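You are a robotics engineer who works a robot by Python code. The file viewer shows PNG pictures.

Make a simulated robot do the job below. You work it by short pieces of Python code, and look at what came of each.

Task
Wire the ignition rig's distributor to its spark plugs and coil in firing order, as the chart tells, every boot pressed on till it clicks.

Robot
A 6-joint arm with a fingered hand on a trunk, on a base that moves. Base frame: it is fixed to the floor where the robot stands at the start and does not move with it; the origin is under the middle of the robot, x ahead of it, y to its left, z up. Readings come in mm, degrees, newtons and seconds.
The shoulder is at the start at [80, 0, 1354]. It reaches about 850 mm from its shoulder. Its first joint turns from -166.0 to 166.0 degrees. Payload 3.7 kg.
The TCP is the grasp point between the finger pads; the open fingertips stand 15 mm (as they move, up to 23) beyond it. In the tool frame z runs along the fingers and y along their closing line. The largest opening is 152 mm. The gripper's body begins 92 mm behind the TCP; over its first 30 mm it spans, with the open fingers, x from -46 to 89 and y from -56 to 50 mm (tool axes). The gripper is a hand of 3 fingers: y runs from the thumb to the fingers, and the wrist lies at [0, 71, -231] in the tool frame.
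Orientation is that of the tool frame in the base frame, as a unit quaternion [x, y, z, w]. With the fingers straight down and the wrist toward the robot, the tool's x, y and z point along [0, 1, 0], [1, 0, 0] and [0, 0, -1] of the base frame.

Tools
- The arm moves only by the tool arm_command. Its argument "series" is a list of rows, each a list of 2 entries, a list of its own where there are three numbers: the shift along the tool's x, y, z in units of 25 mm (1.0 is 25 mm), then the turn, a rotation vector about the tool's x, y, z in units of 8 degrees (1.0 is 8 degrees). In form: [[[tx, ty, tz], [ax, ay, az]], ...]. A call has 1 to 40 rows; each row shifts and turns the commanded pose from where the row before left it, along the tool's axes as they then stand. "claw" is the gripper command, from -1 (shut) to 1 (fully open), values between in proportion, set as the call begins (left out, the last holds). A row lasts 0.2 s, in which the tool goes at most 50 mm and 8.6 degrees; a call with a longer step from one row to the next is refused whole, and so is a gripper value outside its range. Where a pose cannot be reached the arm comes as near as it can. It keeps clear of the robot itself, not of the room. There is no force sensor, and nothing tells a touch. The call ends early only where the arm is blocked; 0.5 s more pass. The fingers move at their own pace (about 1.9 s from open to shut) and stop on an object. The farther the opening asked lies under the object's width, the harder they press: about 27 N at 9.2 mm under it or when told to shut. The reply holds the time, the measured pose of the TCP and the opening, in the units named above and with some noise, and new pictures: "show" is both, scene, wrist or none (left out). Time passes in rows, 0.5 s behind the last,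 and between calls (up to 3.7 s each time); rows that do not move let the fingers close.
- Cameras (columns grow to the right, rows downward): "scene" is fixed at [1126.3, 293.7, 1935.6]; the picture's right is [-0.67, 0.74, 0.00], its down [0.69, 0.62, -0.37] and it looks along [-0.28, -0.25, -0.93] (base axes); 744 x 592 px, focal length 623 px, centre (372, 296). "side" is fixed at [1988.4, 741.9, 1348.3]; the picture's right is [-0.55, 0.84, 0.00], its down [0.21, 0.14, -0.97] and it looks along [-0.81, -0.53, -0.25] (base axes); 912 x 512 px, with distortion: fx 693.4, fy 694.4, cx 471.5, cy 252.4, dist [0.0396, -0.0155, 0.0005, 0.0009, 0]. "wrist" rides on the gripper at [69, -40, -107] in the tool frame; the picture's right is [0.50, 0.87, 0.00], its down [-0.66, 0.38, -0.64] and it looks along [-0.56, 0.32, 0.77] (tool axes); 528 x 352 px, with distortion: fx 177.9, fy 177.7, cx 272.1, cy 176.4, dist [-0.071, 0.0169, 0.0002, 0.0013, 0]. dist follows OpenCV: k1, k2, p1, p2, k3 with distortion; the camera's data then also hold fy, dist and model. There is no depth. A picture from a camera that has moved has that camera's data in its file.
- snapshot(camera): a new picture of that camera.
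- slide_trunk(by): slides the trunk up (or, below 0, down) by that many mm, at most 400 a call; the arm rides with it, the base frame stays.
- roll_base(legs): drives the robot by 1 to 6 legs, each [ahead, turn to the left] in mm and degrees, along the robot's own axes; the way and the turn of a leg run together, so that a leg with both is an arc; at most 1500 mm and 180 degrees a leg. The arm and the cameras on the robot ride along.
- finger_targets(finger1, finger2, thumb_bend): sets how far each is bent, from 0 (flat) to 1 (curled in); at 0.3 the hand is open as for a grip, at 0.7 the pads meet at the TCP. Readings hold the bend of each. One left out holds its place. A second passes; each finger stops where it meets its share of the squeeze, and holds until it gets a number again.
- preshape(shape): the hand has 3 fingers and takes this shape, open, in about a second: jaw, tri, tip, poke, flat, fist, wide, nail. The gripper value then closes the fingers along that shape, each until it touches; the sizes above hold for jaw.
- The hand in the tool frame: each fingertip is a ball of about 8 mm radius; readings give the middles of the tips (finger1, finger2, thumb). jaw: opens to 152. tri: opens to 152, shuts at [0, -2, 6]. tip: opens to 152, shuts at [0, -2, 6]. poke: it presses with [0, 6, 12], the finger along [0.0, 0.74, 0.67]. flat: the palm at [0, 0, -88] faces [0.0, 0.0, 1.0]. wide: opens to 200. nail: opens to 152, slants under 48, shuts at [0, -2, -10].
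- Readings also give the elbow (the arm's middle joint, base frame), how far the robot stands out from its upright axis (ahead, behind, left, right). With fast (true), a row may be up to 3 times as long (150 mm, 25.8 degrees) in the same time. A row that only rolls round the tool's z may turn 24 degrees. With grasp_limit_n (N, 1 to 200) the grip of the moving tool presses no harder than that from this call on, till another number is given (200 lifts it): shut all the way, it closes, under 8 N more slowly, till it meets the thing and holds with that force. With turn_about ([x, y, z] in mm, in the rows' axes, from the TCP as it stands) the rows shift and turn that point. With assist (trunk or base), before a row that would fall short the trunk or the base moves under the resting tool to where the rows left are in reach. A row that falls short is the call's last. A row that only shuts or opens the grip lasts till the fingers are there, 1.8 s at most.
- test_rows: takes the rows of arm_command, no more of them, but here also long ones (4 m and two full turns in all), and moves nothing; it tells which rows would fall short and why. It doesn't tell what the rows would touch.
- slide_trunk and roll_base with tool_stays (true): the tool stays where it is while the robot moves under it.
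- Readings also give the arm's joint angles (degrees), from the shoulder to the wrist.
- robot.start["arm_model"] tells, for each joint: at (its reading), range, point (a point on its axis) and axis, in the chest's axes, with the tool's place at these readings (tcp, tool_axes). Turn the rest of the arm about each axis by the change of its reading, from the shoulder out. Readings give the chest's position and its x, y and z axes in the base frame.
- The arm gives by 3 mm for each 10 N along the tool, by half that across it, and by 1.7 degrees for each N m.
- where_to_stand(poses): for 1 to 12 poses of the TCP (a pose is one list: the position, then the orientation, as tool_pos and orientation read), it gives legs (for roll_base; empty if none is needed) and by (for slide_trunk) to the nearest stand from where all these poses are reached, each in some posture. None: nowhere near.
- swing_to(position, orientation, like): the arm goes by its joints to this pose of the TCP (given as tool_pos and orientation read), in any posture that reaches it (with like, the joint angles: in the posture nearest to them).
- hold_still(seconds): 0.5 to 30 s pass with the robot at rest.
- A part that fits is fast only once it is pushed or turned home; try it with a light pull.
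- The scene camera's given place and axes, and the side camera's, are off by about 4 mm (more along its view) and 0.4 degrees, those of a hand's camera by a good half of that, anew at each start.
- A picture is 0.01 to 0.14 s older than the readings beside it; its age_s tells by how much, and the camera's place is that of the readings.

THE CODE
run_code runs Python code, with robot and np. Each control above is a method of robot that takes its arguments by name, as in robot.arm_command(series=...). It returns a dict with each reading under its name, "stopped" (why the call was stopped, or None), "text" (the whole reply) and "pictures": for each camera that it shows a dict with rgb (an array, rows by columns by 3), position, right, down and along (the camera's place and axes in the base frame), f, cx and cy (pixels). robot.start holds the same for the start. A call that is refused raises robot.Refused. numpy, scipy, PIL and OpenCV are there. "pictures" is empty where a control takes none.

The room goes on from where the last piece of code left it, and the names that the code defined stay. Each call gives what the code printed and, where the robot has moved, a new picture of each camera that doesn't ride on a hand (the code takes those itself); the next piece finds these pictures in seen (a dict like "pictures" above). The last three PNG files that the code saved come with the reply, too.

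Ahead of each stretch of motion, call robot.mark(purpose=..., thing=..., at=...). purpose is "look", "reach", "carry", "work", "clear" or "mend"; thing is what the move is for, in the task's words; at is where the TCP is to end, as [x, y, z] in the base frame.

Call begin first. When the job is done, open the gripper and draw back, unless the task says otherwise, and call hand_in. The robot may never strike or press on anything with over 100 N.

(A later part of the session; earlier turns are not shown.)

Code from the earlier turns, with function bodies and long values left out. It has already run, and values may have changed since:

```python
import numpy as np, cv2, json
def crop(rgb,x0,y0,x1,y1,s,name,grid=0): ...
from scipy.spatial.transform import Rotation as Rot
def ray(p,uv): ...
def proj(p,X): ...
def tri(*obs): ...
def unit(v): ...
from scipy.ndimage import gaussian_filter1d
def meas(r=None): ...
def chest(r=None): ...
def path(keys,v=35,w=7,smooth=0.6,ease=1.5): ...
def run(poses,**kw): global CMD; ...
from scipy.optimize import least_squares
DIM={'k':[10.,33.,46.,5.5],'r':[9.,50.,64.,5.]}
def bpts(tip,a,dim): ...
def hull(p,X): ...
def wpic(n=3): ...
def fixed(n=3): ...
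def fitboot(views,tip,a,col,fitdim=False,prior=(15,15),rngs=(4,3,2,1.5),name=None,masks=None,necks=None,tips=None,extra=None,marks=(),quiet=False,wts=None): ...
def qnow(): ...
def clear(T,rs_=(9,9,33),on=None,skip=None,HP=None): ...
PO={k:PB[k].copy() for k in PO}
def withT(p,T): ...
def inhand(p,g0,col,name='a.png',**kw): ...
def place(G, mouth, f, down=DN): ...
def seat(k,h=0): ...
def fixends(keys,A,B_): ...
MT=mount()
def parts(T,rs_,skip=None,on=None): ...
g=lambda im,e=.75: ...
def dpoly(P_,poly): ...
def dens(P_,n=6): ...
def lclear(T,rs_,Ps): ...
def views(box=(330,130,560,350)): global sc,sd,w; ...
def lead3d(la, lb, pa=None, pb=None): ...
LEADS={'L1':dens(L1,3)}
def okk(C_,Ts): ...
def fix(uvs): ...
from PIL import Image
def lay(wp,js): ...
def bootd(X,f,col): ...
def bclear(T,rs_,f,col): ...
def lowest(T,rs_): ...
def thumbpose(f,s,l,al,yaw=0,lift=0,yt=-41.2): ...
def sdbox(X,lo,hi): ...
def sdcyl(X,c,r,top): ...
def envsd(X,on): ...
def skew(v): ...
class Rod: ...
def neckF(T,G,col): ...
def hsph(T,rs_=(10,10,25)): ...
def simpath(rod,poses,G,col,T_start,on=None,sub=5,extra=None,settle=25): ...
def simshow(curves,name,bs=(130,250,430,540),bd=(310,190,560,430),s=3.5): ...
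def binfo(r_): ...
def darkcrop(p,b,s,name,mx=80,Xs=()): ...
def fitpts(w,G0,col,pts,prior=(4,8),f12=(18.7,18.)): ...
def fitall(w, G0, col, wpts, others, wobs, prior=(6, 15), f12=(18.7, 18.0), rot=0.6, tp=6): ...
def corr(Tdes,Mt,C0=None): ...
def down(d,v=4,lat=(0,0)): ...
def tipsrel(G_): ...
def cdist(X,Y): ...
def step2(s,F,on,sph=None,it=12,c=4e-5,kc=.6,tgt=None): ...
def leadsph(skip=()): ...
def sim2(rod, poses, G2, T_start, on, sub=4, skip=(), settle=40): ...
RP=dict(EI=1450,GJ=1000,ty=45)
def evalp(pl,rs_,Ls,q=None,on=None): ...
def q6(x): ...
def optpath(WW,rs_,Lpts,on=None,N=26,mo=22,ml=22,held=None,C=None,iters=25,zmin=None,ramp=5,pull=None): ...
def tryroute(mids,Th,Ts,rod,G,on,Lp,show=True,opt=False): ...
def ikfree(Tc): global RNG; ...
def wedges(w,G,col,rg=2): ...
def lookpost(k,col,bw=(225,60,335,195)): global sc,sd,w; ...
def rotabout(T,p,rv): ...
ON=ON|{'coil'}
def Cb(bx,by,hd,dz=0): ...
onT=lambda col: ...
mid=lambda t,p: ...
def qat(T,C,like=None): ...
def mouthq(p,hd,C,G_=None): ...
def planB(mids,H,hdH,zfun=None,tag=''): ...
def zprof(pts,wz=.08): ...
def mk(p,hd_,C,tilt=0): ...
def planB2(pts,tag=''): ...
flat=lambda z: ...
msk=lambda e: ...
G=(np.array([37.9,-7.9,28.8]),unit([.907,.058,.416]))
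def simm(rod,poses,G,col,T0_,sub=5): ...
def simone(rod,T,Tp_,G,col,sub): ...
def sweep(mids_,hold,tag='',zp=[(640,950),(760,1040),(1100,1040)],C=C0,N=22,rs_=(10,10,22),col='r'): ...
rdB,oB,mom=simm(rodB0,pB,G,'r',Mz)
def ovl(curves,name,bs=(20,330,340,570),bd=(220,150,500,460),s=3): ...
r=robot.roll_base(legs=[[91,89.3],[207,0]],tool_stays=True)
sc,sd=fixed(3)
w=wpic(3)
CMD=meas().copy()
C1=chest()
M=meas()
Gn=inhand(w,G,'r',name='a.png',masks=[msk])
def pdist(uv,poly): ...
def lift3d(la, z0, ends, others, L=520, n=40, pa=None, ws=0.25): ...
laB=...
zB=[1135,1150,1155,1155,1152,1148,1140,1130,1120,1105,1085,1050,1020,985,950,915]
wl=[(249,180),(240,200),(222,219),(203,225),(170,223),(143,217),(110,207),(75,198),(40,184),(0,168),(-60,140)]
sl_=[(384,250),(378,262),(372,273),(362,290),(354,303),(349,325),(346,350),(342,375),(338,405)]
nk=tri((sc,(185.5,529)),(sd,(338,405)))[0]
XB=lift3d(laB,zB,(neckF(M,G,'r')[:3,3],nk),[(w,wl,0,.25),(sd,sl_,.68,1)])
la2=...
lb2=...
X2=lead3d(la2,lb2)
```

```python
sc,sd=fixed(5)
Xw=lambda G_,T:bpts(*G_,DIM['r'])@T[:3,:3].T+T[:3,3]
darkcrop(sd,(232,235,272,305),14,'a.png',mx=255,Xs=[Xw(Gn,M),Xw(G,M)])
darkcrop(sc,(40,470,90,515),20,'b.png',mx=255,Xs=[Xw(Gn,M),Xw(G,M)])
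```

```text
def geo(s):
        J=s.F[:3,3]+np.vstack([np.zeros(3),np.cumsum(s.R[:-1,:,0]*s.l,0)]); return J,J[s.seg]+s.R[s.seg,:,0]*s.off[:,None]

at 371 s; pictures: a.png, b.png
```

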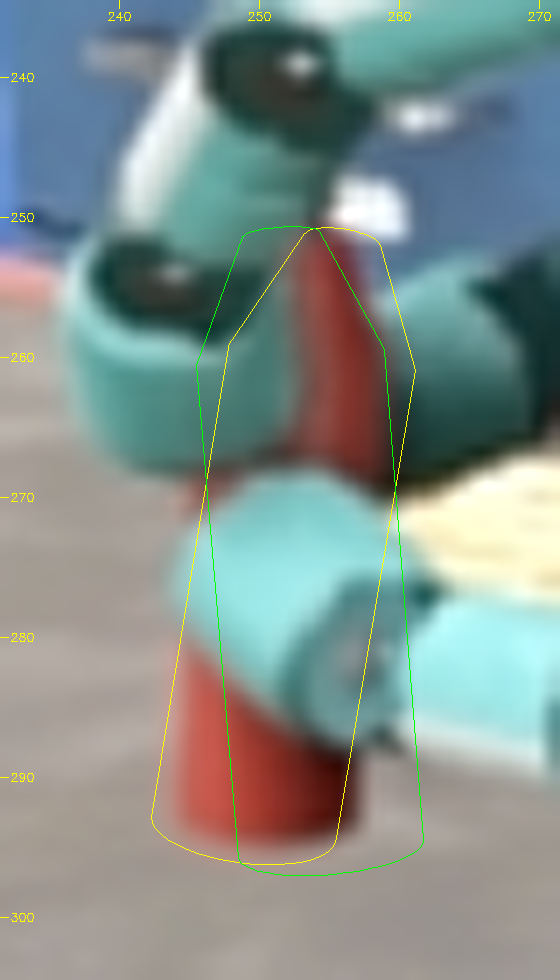

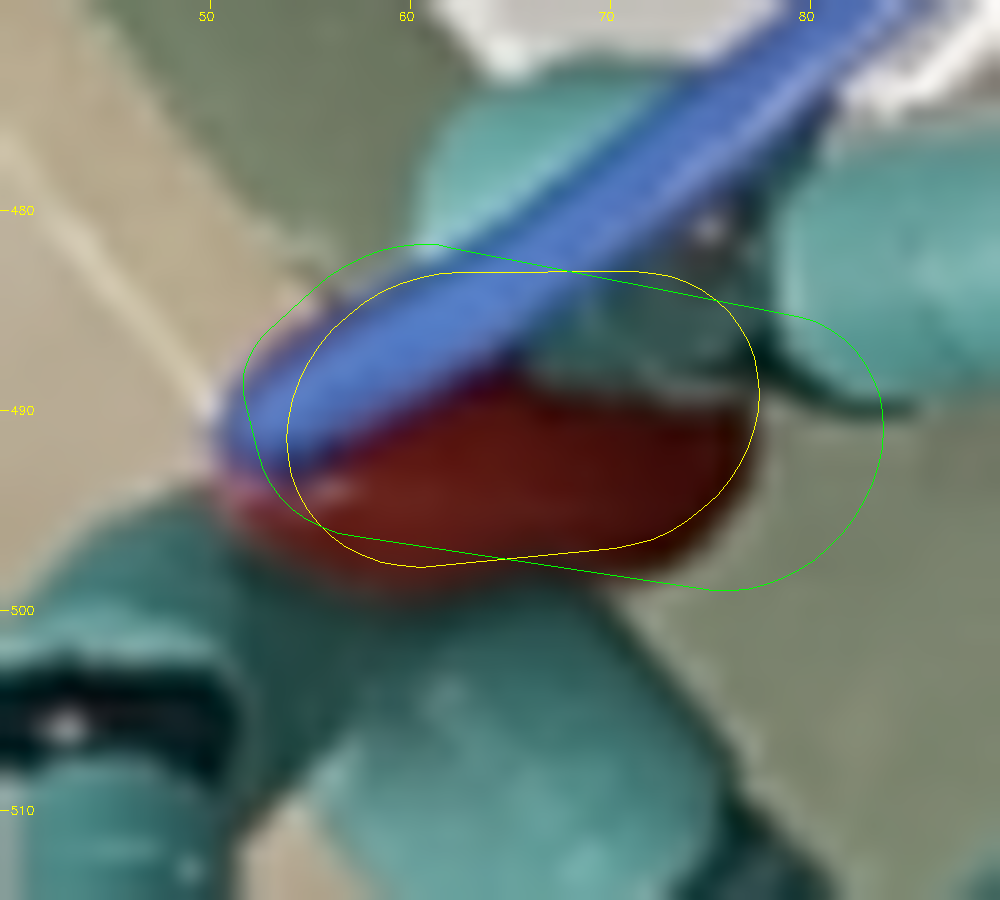

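```python
w=wpic(4)
we=wedges(w,Gn,'r'); we=we[msk(we)]
Gf,Mt=fitall(w,Gn,'r',we,[(sd,[(244.3,284),(244.2,292),(245,270.5),(247,294.3),(251,294.8),(255,294.3),(257.2,292),(257.4,289),(259,262),(258.5,259),(256.5,253.5)],None),(sc,[(51,494),(54,497),(60,499.3),(67,499),(72,498),(76,495.5),(77.7,491)],None)],[],f12=(16.5,16.8))
tipsrel(Gf); G=Gf
LEADS['L2']=np.vstack([seat('C',46),X2,seat('coil',46)]); LP=np.vstack([dens(v) for v in LEADS.values()])
for hd in (-125,-130,-135,-140,-145):
    T=place(G,seat('p3',-6),hd); T2_=place(G,seat('p3',40),hd)
    print(hd,[None if q is None else q.round() for q in (qat(T,C1),)],parts(T,(10,10,22),skip='p3'),round(lclear(T,(10,10,22),LP)),round(lclear(T2_,(10,10,22),LP)))
```

```text
G [33.3 -6.7 35. ] [83.4  6.4 54.8] tilt 33.2 pose off [ 0.7  1.6  2.3  0.2  0.2 -0. ] px off [-0.1  0.1  0.2 -0.2] cost 69.5
world mouth [1358.7  -54.3 1039.9] axis [  4.7 -14.3 -98.9]
G [33.3 -6.7 35. ] [83.4  6.4 54.8] s [36.5 52.2 41.9] h [-10.3  -2.1  -1.5] lat [ 14.9  16.9 -12.2]
-125 [array([ 79.,  31.,   0.,  70., -68., -93., -36.])] {'f1': (28.3, 'p2'), 'f2': (44.7, 'cover'), 'th': (50.7, 'block'), 'palm': (33.9, 'T3'), 'wrist': (88.5, 'C'), 'cam': (-11.5, 'T3')} -14 -2
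-130 [array([ 79.,  34.,   0.,  63., -68., -98., -31.])] {'f1': (22.7, 'p2'), 'f2': (44.0, 'cover'), 'th': (50.7, 'block'), 'palm': (39.3, 'T3'), 'wrist': (98.5, 'T3'), 'cam': (-3.4, 'T3')} -4 7
-135 [array([  78.,   39.,    0.,   55.,  -68., -101.,  -25.])] {'f1': (16.7, 'p2'), 'f2': (43.4, 'cover'), 'th': (50.7, 'block'), 'palm': (43.2, 'T3'), 'wrist': (97.6, 'p1'), 'cam': (6.2, 'T3')} 8 18
-140 [array([  78.,   44.,    0.,   44.,  -66., -104.,  -18.])] {'f1': (10.5, 'p2'), 'f2': (42.9, 'cover'), 'th': (50.7, 'block'), 'palm': (48.4, 'T3'), 'wrist': (89.2, 'p1'), 'cam': (17.5, 'T3')} 20 29
-145 [array([  78.,   53.,    0.,   26.,  -63., -105.,   -7.])] {'f1': (4.5, 'p2'), 'f2': (42.4, 'cover'), 'th': (50.7, 'block'), 'palm': (46.6, 'p2'), 'wrist': (82.0, 'p1'), 'cam': (28.3, 'T3')} 32 40
at 371 s; pictures: none, as the robot has not moved
```

```python
def rodfrom(X,F0,bdir,Fg=(0,0,.06),ext=(),col='k',sm=1.):
    X=np.array(X); d=np.r_[0,np.cumsum(np.linalg.norm(np.diff(X,axis=0),axis=1))]
    Y=np.array([np.interp(np.linspace(0,d[-1],41),d,X[:,j]) for j in range(3)]).T; Y[1]=Y[0]+F0[:3,0]*d[-1]/40; Ys=gaussian_filter1d(Y,sm,axis=0,mode='nearest'); Ys[:2]=Y[:2]; Ys[-1]=Y[-1]
    rod=Rod(Ys,F0,bdir,col=col,**RP); J,P=rod.geo(); Fs=np.c_[np.zeros((len(P),2)),-rod.wt]; Fs[-1]+=Fg
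    for p,f in ext: Fs[np.linalg.norm(P-p,axis=1).argmin()]+=f
    Mw=np.array([np.cross(P-J[j],Fs)[rod.seg>=j].sum(0) for j in range(rod.n+1)]); e=np.einsum('nji,nj->ni',rod.R,Mw)/rod.K
    rod.rest=rod.rel()@Rot.from_rotvec(-e).as_matrix(); print('moments',np.linalg.norm(Mw,axis=1).round()[::2]); return rod
Mt_=Mt.copy(); F0=neckF(M,G,'r'); XB[0]=F0[:3,3]
bd_=unit(tri((sc,(188.5,540)),(sd,(336.5,437)))[0]-nk); print(bd_)
rods=[rodfrom(XB,F0,bd_,Fg=(0,0,fz),ext=[(np.array([1177,25,1055.]),unit([.5,-.7,.3])*fc)]) for fz,fc in ((.05,.03),(.13,.08))]
HP3=-138; T3h=place(G,seat('p3',50),HP3); T3s=place(G,seat('p3'),HP3)
def plan3(vias):
    W2=[qnow()]+[qat(place(G,p,h),C1) for p,h in vias]+[qat(T3h,C1)]
    k2,Z2=optpath(W2,(10,10,22),LP,held=(*G,'r'),N=12,ml=25,mo=22,ramp=6,C=C1,iters=12); return path(fixends(k2,CMD,T3h),v=30,w=7,smooth=.2)
p3a=plan3([((1270,-110,1025),-110)]); evalp(p3a,(10,10,22),{'LP':LP})
res=[]
for rd in rods:
    r_,o_=simpath(rd,p3a+path([T3h,T3s],v=20),G,'r',M,sub=5,settle=40); print(binfo(r_),o_[-1][::5].round().astype(int).tolist()); res.append((r_,o_))
ovl([res[0][1][4],res[0][1][8],res[0][1][-1],res[1][1][-1]],'a.png',bs=(20,270,340,570),s=3)
```

```text
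[ 0.3  0.2 -0.9]
moments [31. 24. 16. 12. 16. 17. 12.  6.  3.  1.  0.]
moments [24. 22. 15.  9.  6.  4.  2.  1.  1.  1.  1.]
rows 11 maxstep 10.4 minmarg 7.3 end [  77.9   41.7    0.    61.2  -70.4 -107.7  -32.8]
clear [97, 87, 78, 68, 60, 53, 47, 42, 41, 38, 36] (36.4, 'T3', 'cam')
LP [91, 83, 74, 67, 59, 52, 46, 42, 39, 30, 28]
ex 115
mouth [1327.   46.  842.] az 21 el -48 [[1153, -140, 1001], [1151, -122, 1037], [1134, -87, 1052], [1122, -48, 1065], [1116, -8, 1074], [1107, 30, 1061], [1122, 48, 1030], [1156, 39, 1009], [1189, 21, 990], [1219, 16, 961], [1248, 22, 931], [1276, 29, 901], [1302, 36, 872]]
mouth [1332.   60.  835.] az 61 el -34 [[1154, -140, 1001], [1167, -129, 1038], [1179, -98, 1063], [1205, -73, 1084], [1240, -55, 1101], [1273, -30, 1101], [1296, -21, 1071], [1296, -36, 1033], [1285, -46, 994], [1285, -39, 953], [1293, -22, 916], [1304, 3, 884], [1316, 31, 858]]
at 371 s; pictures: a.png
```

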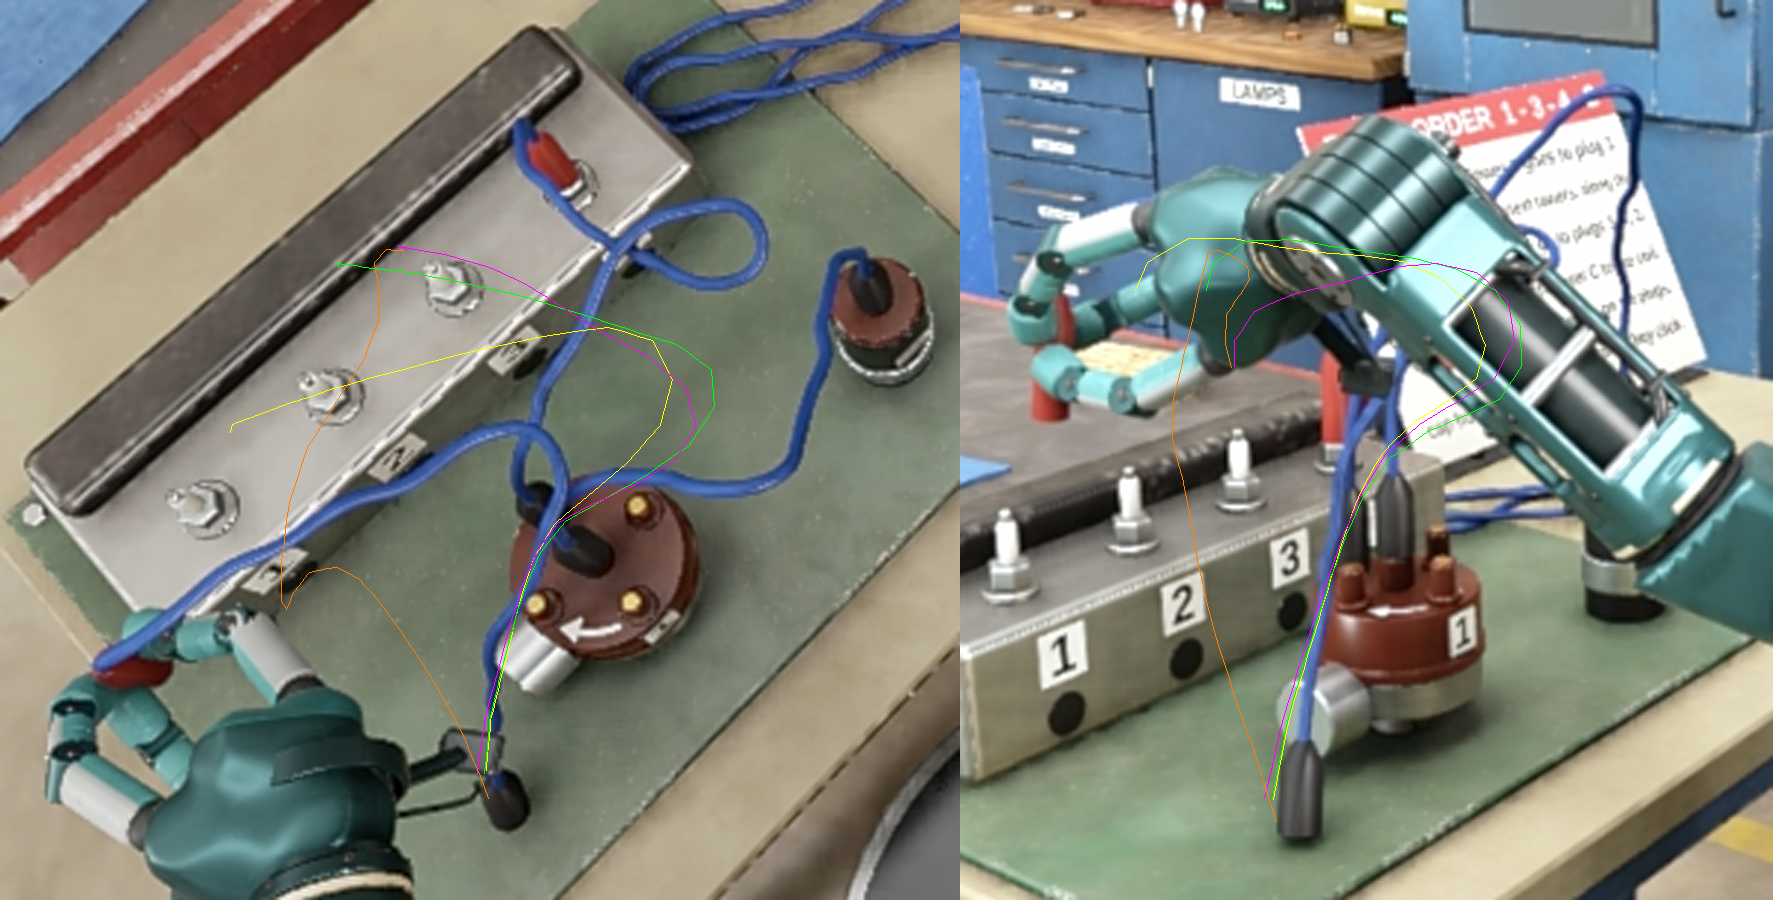

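```python
r=run(p3a); print(r['fingertips'])
sc,sd=fixed(5); w=wpic(4); M=meas()
Image.fromarray(g(w['rgb'],.7)).resize((1320,880),Image.LANCZOS).save('c.png')
crop(g(sc['rgb'],.8),90,290,330,570,4,'a.png',20)
crop(g(sd['rgb'],.8),230,180,460,460,4,'b.png',20)
```

```text
t 373.6 pos [1166.6, -139.6, 1023.9] dev [-0.2  0.5  0.4] ang [-0.  -0.3 -0.1] q [78.0, 41.8, 0.0, 61.1, -70.2, -107.7, -32.6] stopped None
[[7.3, 6.3, 6.4], [-10.4, 6.9, 4.7], [0.1, -21.4, 10.8]]
at 374 s; pictures: scene, side, c.png, a.png, b.png
```

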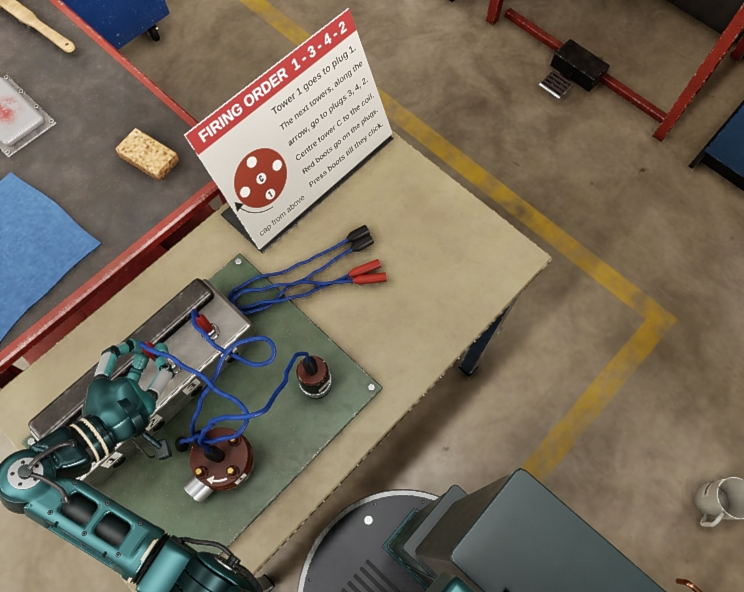

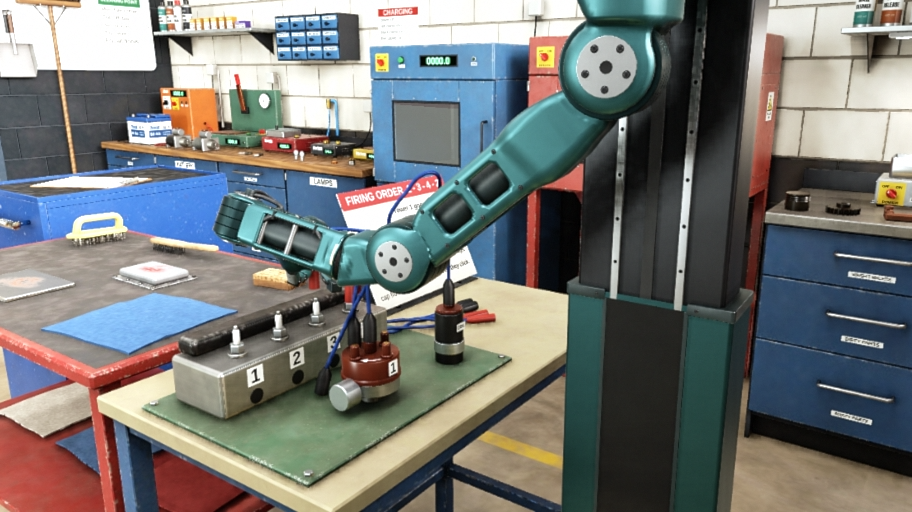

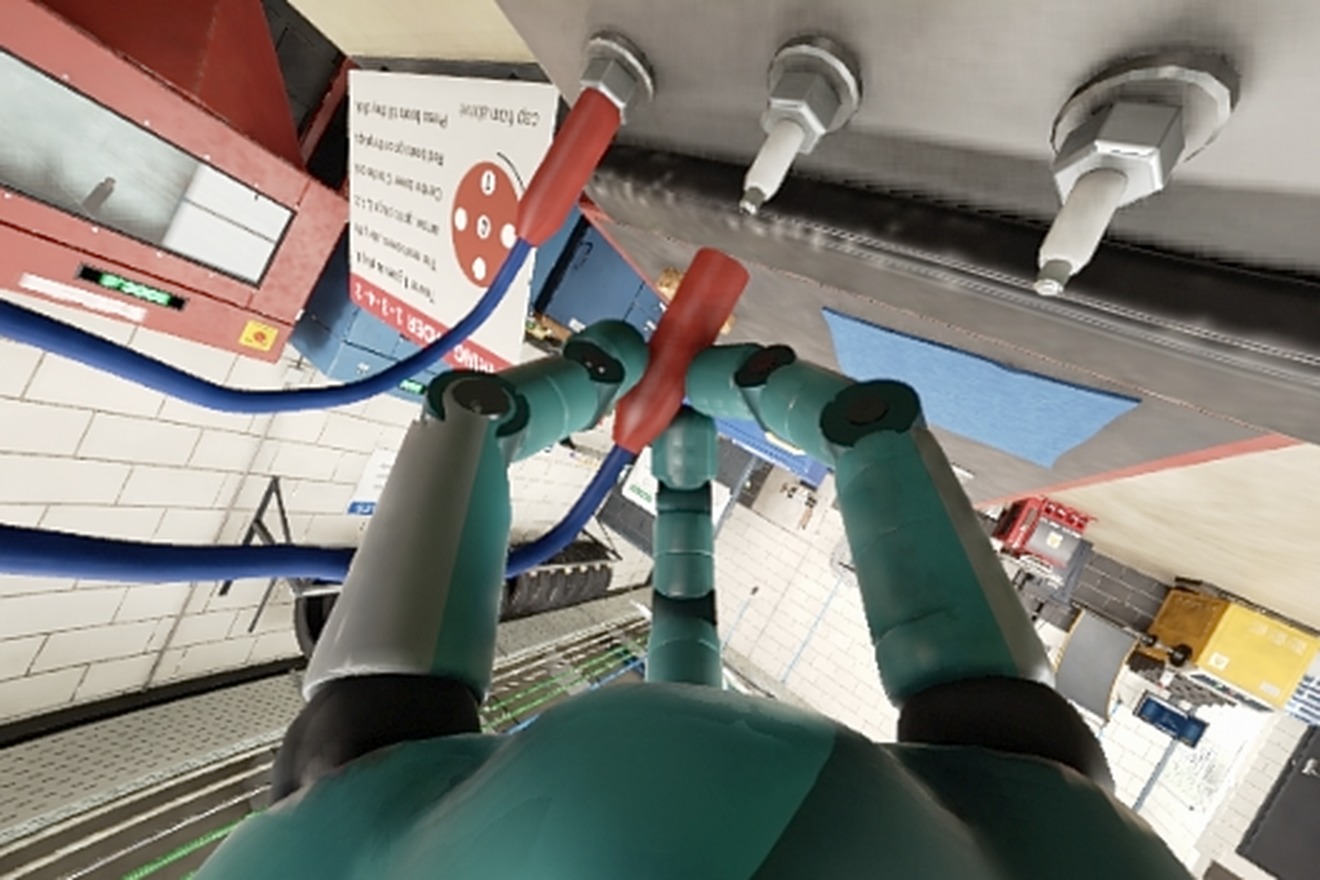

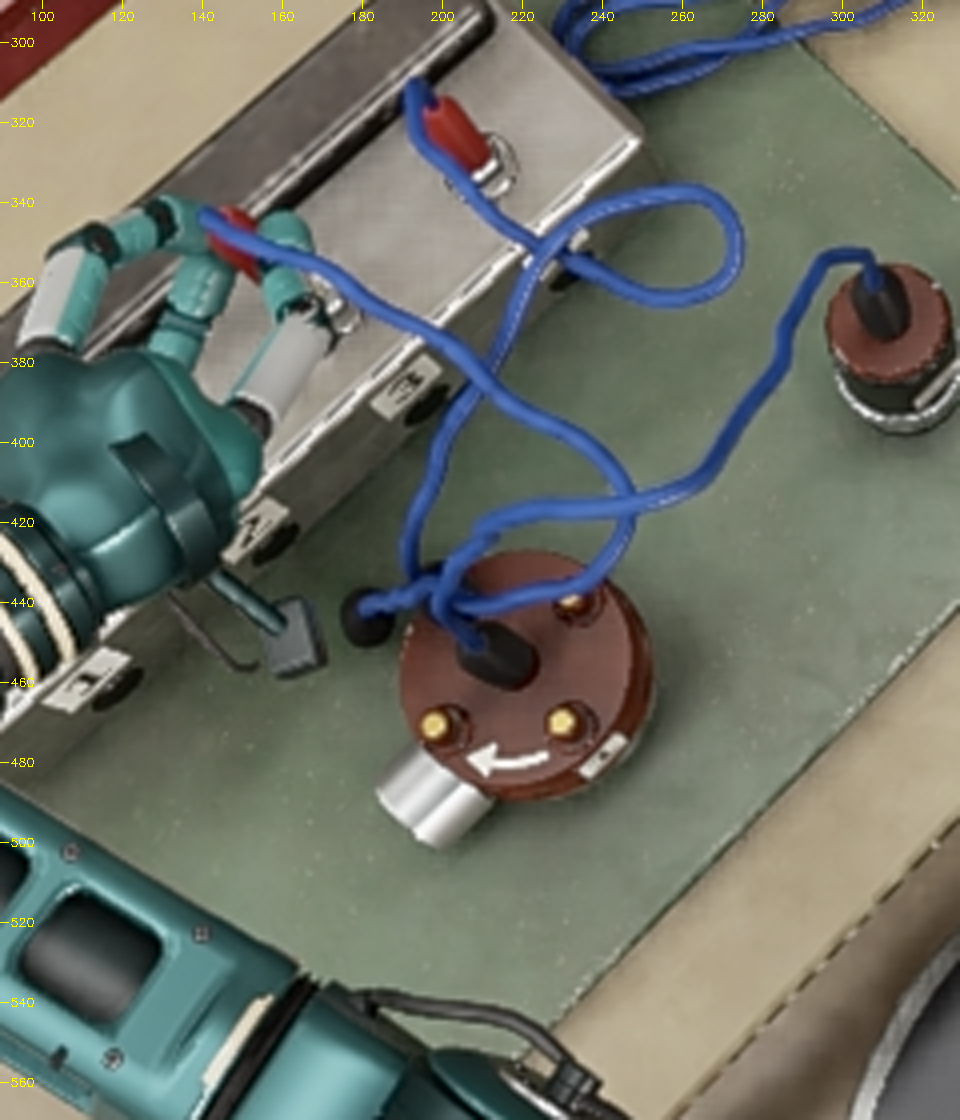

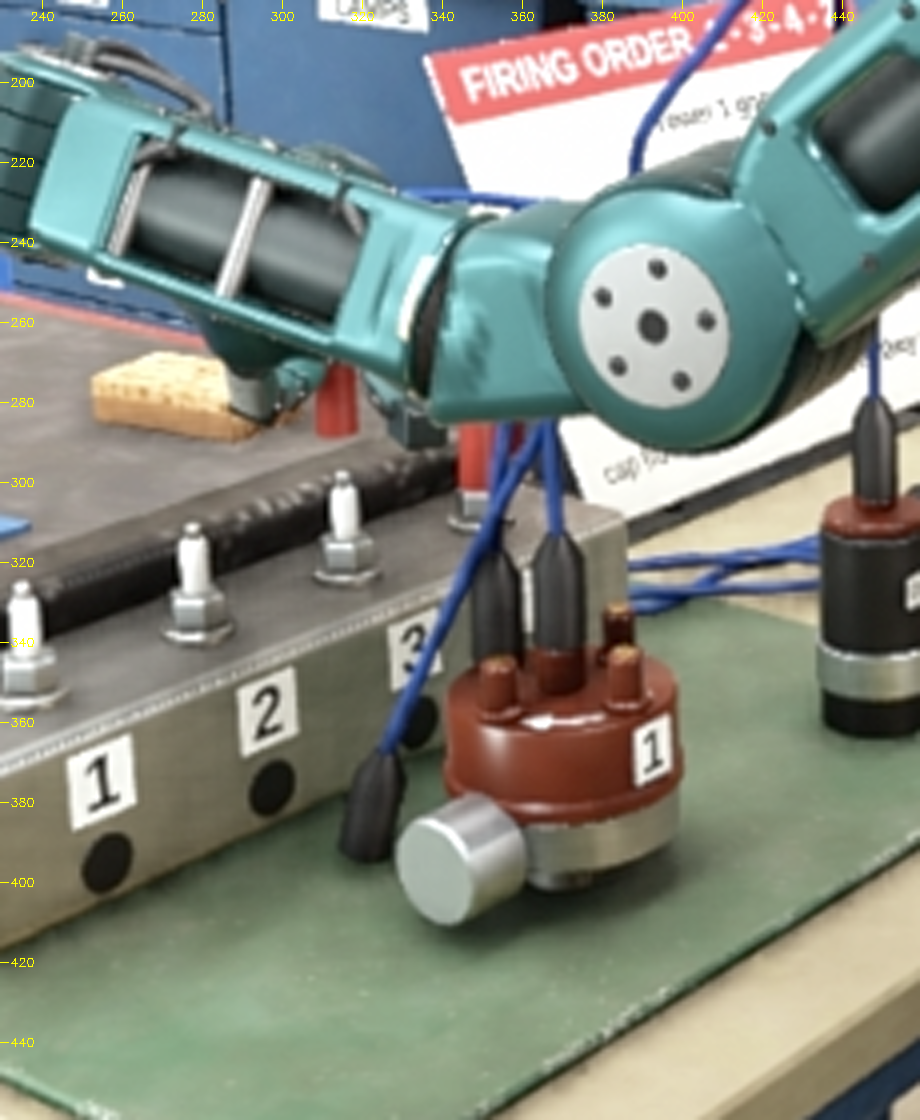

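```python
crop(g(sc['rgb'],.6),160,420,220,475,16,'a.png',10)
crop(g(sd['rgb'],.6),300,350,350,410,16,'b.png',10)
n_=tri((sc,(181,441)),(sd,(326.5,367)))[0]; t_=tri((sc,(181,445.5)),(sd,(320.5,392)))[0]; print(n_,t_)
kH=fitboot([sc,sd],n_+unit(t_-n_)*46,unit(t_-n_),'k',name='c.png',necks={0:(181,441),1:(326.5,367)}); print(kH[0]-kH[1]*46)
```

```text
[1226.5  -47.   876.4] [1235.6  -55.1  833.1]
tip [1234.7  -54.7  831.5] az 314.4 el -76.3 a [ 16.6 -16.9 -97.2] [(29, 0.18), (69, 0.23)]
[1227.   -46.9  876.2]
at 374 s; pictures: a.png, b.png, c.png
```

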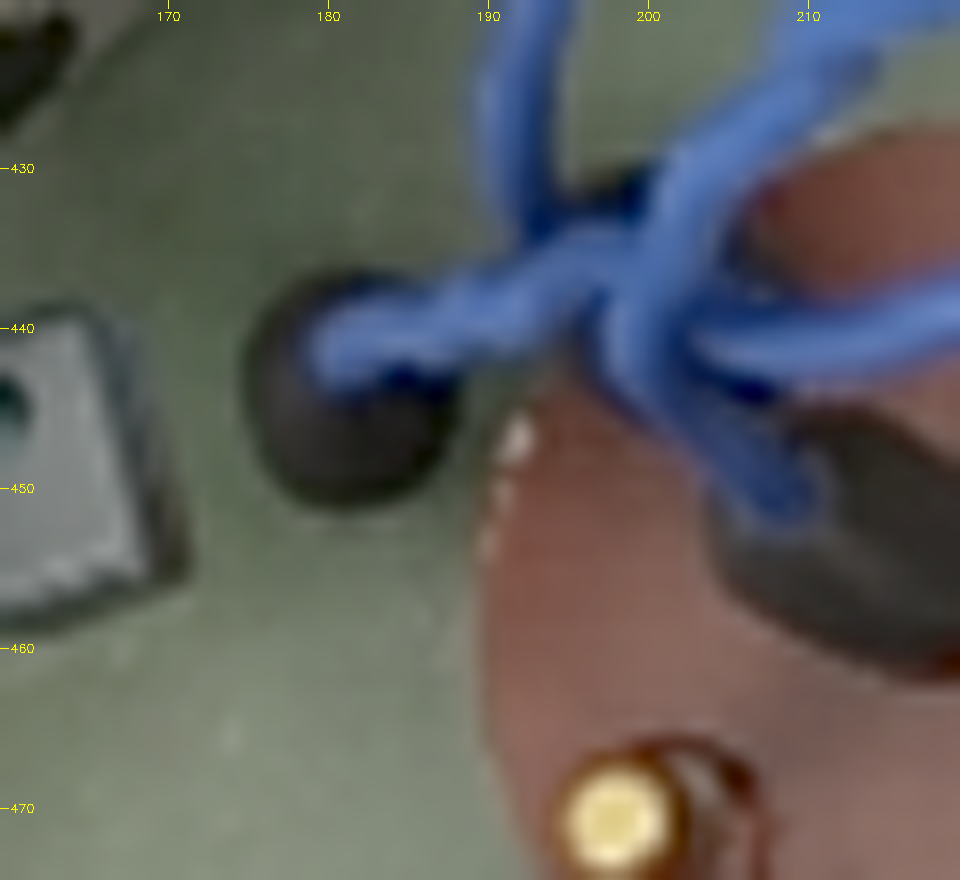

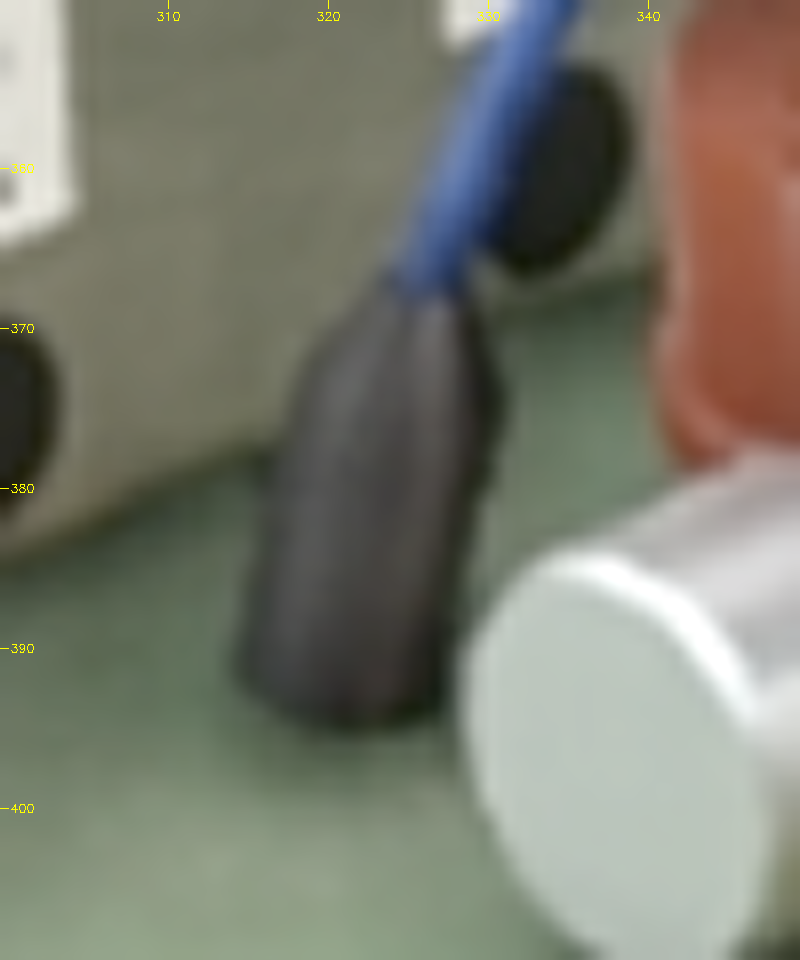

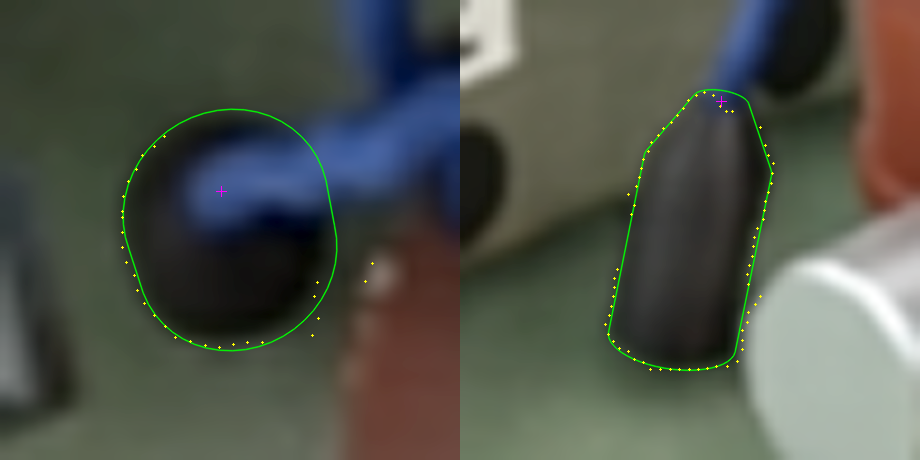

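```python
ON3=set(ON)|{'p3'}
def Gk_(al,s=22,cfg='B',yo=-13,zo=7):
    sg=1 if cfg=='B' else -1; a=np.array([sg*np.cos(np.radians(al)),0,np.sin(np.radians(al))]); return np.array([0,yo,zo])+a*s,a
def scan(f,als=(30,40,50,60,70),hs=range(-200,161,15),cfgs='B',s=22,Cs=None,on=ON3,rs_=(9,9,38),th=2):
    Cs=Cs or {'C1':C1}
    for cfg in cfgs:
        for al in als:
            G_=Gk_(al,s,cfg); o=[]
            for h in hs:
                T=place(G_,f[0],h,f[1]); c=clear(T,rs_,on=on)
                if c[0]>th: o.append((h,int(c[0]),c[2],[k for k,C in Cs.items() if qat(T,C) is not None]))
            print(cfg,al,o)
Cs={'1170':C1,'1300':Cb(1300,440,0),'1300d':Cb(1300,440,0,-120),'1170d':Cb(1170,440,0,-120),'1400':Cb(1400,460,0)}
scan(kH,cfgs='BA',Cs=Cs,th=-3)
```

```text
B 30 []
B 40 []
B 50 []
B 60 [(-200, 0, 'f1', []), (160, 0, 'f1', [])]
B 70 [(-200, 0, 'th', []), (160, 0, 'th', [])]
A 30 [(-185, -2, 'th', ['1170', '1300', '1170d', '1400'])]
A 40 []
A 50 []
A 60 [(115, 5, 'th', ['1170', '1300', '1300d', '1170d']), (130, -1, 'f1', ['1170', '1300', '1300d', '1170d', '1400'])]
A 70 [(100, 2, 'cam', ['1170', '1300', '1300d', '1170d']), (115, 0, 'f1', ['1170', '1300', '1300d', '1170d', '1400'])]
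at 374 s; pictures: none, as the robot has not moved
```

```python
def pre(k,col,bw=(235,20,345,195),G_=None):
    G_=G_ or G; X=bpts(*G_,DIM[col]); Mx=meas(); Xw_=X@Mx[:3,:3].T+Mx[:3,3]; c=seat(k,45); ims=[]
    for p,hw,hh,s in ((sd,22,36,13),(sc,22,30,13)):
        u=proj(p,c).astype(int); b=(u[0]-hw,u[1]-hh,u[0]+hw,u[1]+hh); crop(g(p['rgb'],.7),*b,s,'tmp.jpg',5); im=np.array(Image.open('tmp.jpg'))
        cv2.polylines(im,[((np.array(hull(p,Xw_))-b[:2]+.5)*s).astype(np.int32)],True,(255,255,0),1)
        cv2.drawMarker(im,tuple(((proj(p,PO[k])-b[:2]+.5)*s).astype(int).tolist()),(255,0,255),0,9,1); ims.append(im)
    H_=max(i.shape[0] for i in ims); Image.fromarray(np.hstack([np.pad(i,((0,H_-i.shape[0]),(0,0),(0,0))) for i in ims])).save('b.png')
    crop(g(w['rgb'],.7),*bw,7,'a.png',10); im=np.array(Image.open('a.png'))
    cv2.polylines(im,[((np.array(hull(w,Xw_))-bw[:2]+.5)*7).astype(np.int32)],True,(255,255,0),1)
    for X_ in (PO[k],seat(k)): cv2.drawMarker(im,tuple(((proj(w,X_)-bw[:2]+.5)*7).astype(int).tolist()),(255,0,255),0,9,1)
    Image.fromarray(im).save('a.png'); print({n:proj(w,PO[n]).round(1).tolist() for n in PO if n[0]==k[0]})
pre('p3','r'); crop(g(w['rgb'],.7),390,20,500,130,8,'c.png',10)
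```

```text
{'p1': [728.7, 182.6], 'p2': [414.6, 118.2], 'p3': [295.8, 86.0], 'p4': [224.1, 67.8]}
at 374 s; pictures: b.png, a.png, c.png
```

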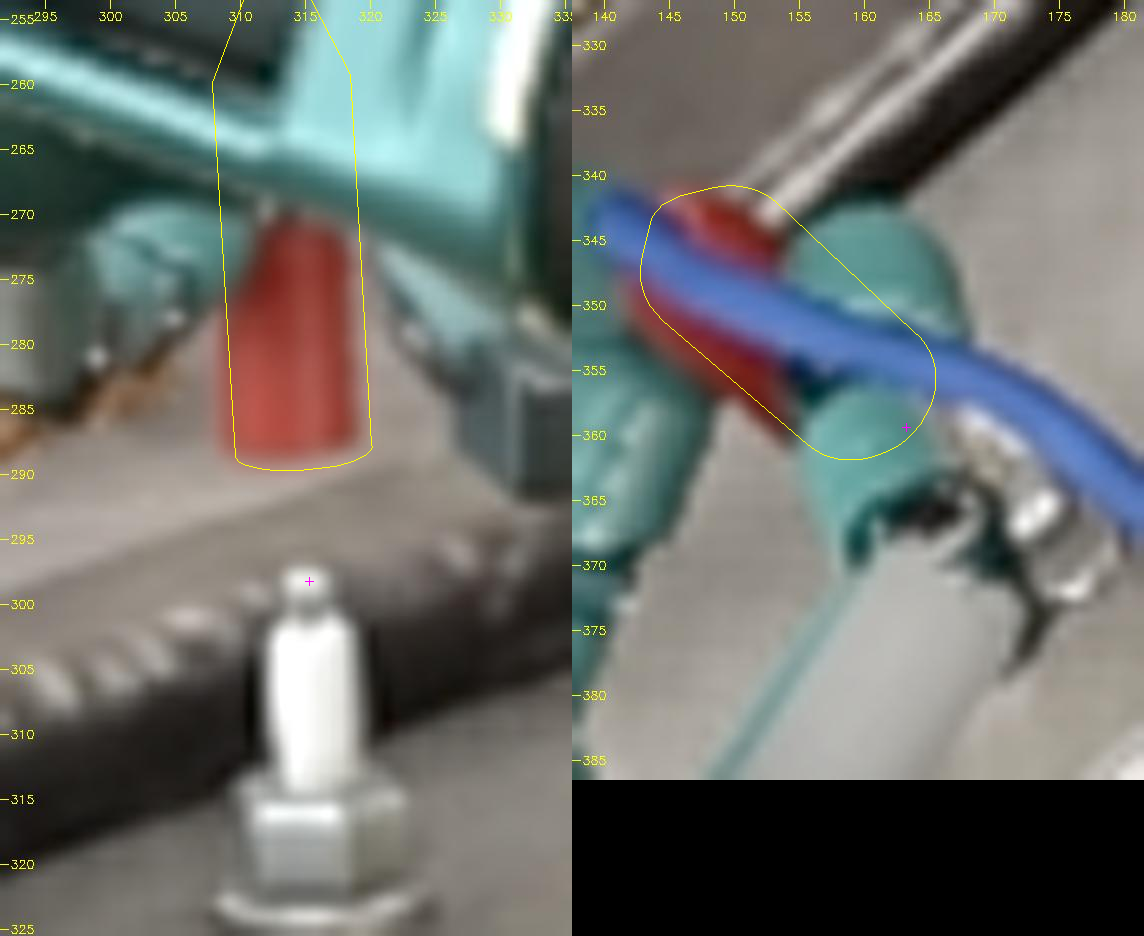

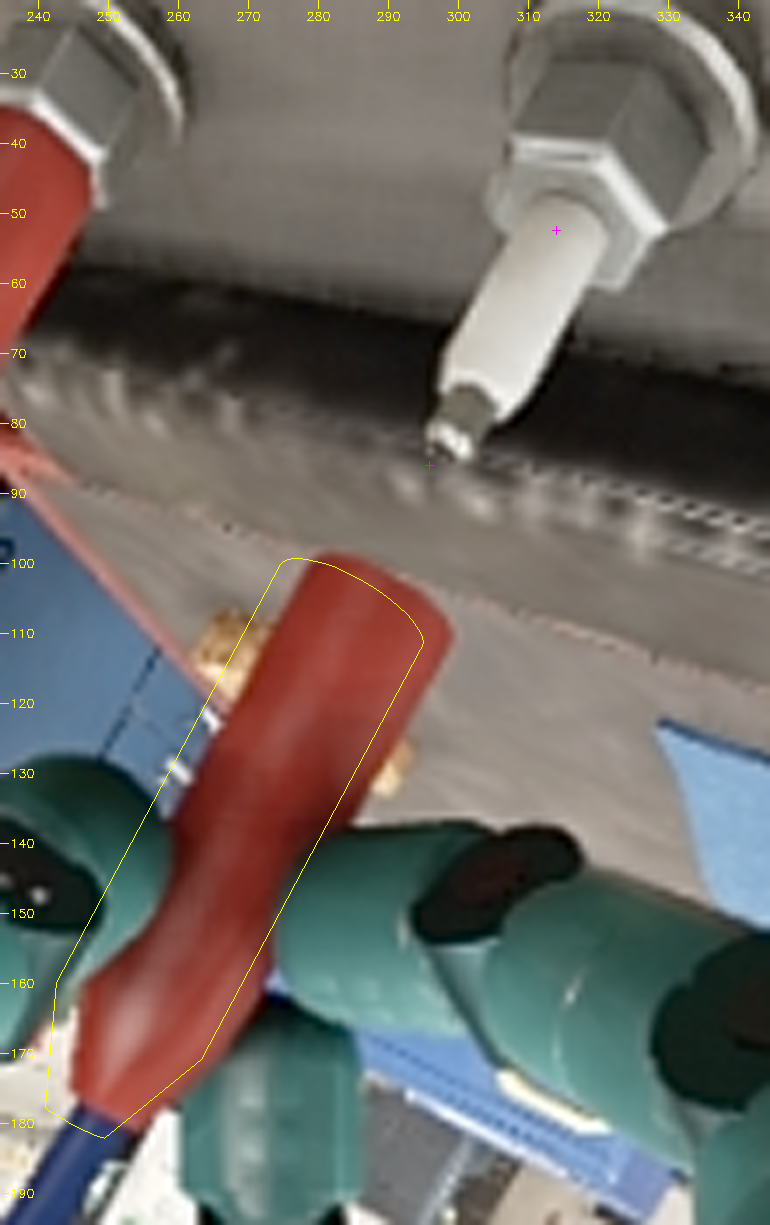

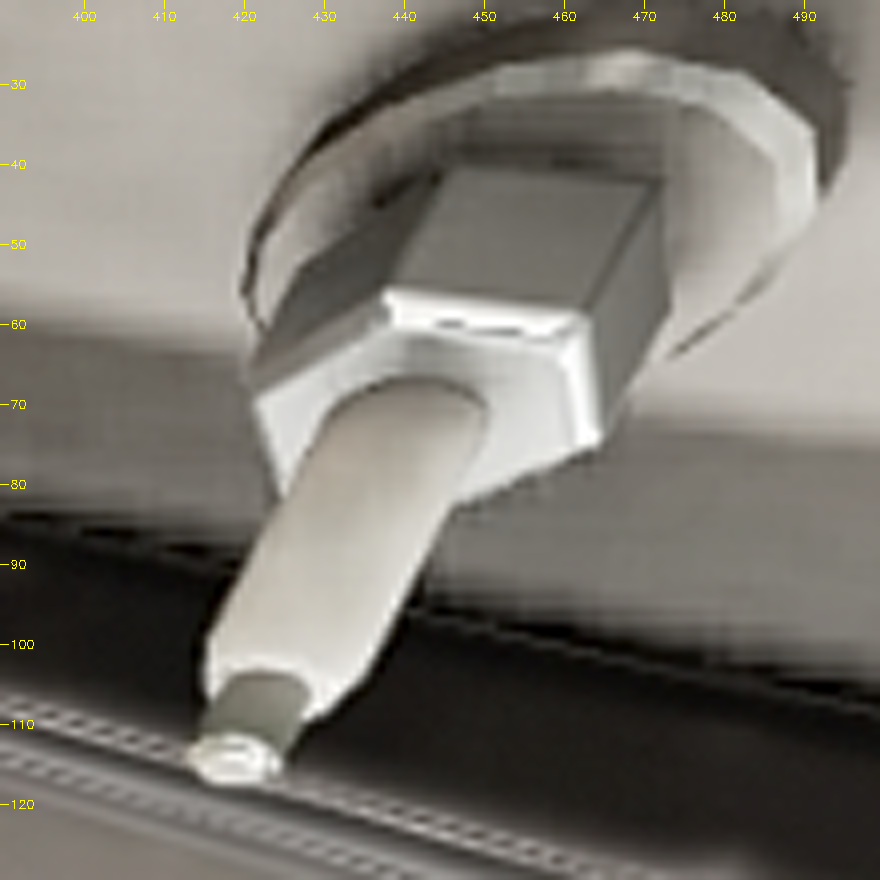

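```python
Gn=inhand(w,G,'r',name='a.png',masks=[msk]); we=wedges(w,Gn,'r'); we=we[msk(we)]
oth=[(sd,[(308.3,280),(308.4,286),(311,288.6),(314,288.7),(317,288.2),(318.9,285),(318.8,279),(318.5,273)],None),(sc,[(141.5,349),(145,353.5),(150,357.5),(153,360),(147.5,341.7),(151.5,343.3)],None)]
Gf,Mt=fitall(w,Gn,'r',we,oth,[(PO['p3'],(298.5,82.7)),(PO['p2'],(418.7,114.5))],f12=(17,17)); tipsrel(Gf)
vw=withT(w,Mt@MT); print(proj(vw,PO['p3']),proj(vw,PO['p2']),proj(vw,seat('p3')),proj(vw,seat('p2')),proj(vw,seat('p4',65.4)))
```

```text
mouth in tool [33.2 -6.4 34.8] axis [82.4  7.2 56.2] tilt 34.2 tips s [36.4 51.9 41.8] dist [17.8 17.1 12. ] h [-9.6 -1.1 -0.6]
G [33.  -6.3 35.2] [81.6  7.6 57.3] tilt 35.0 pose off [ 1.3 -1.2  0.9 -0.1  0.1 -0. ] px off [-0.2  0.5  0.1 -0.3] cost 24.7
world mouth [1153.5 -142.2  978.4] axis [ -0.9  -3.3 -99.9]
G [33.  -6.3 35.2] [81.6  7.6 57.3] s [36.5 51.9 42. ] h [-9.6 -0.9 -0.4] lat [ 14.9  17.2 -12. ]
[298.6  82.7] [418.6 114.5] [316.9  49.1] [441.6  69.4] [209.5  95.5]
at 374 s; pictures: a.png
```

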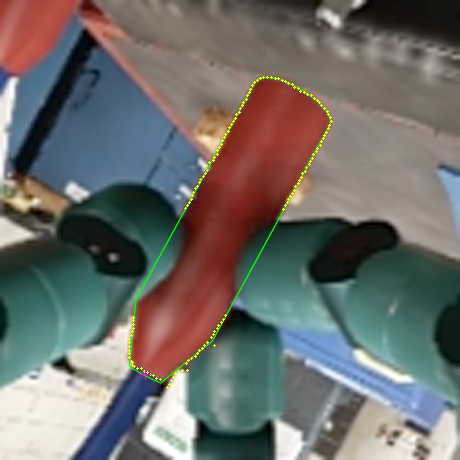

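```python
G=Gf; Mt0=Mt.copy(); C00=CMD.copy()
Tk=lambda h:corr(place(G,seat('p3',h),HP3),Mt0,C00)
robot.mark(purpose='work',thing='red boot on plug 3',at=place(G,seat('p3'),HP3)[:3,3].tolist())
r=run(path([CMD,Tk(38),Tk(2)],v=8,w=3,smooth=.15,ease=1.)); print(r['fingertips'])
lookpost('p3','r',bw=(235,50,345,195))
```

```text
t 376.0 pos [1166.4, -142.8, 980.0] dev [ 1.4 -2.6  5.7] ang [-0.7  0.3 -0.1] q [78.3, 42.4, 0.0, 50.7, -67.6, -103.8, -24.8] stopped None
[[6.9, 3.2, 6.4], [-8.6, 4.7, 9.8], [0.1, -21.4, 10.8]]
at 376 s; pictures: scene, side, b.png, a.png
```

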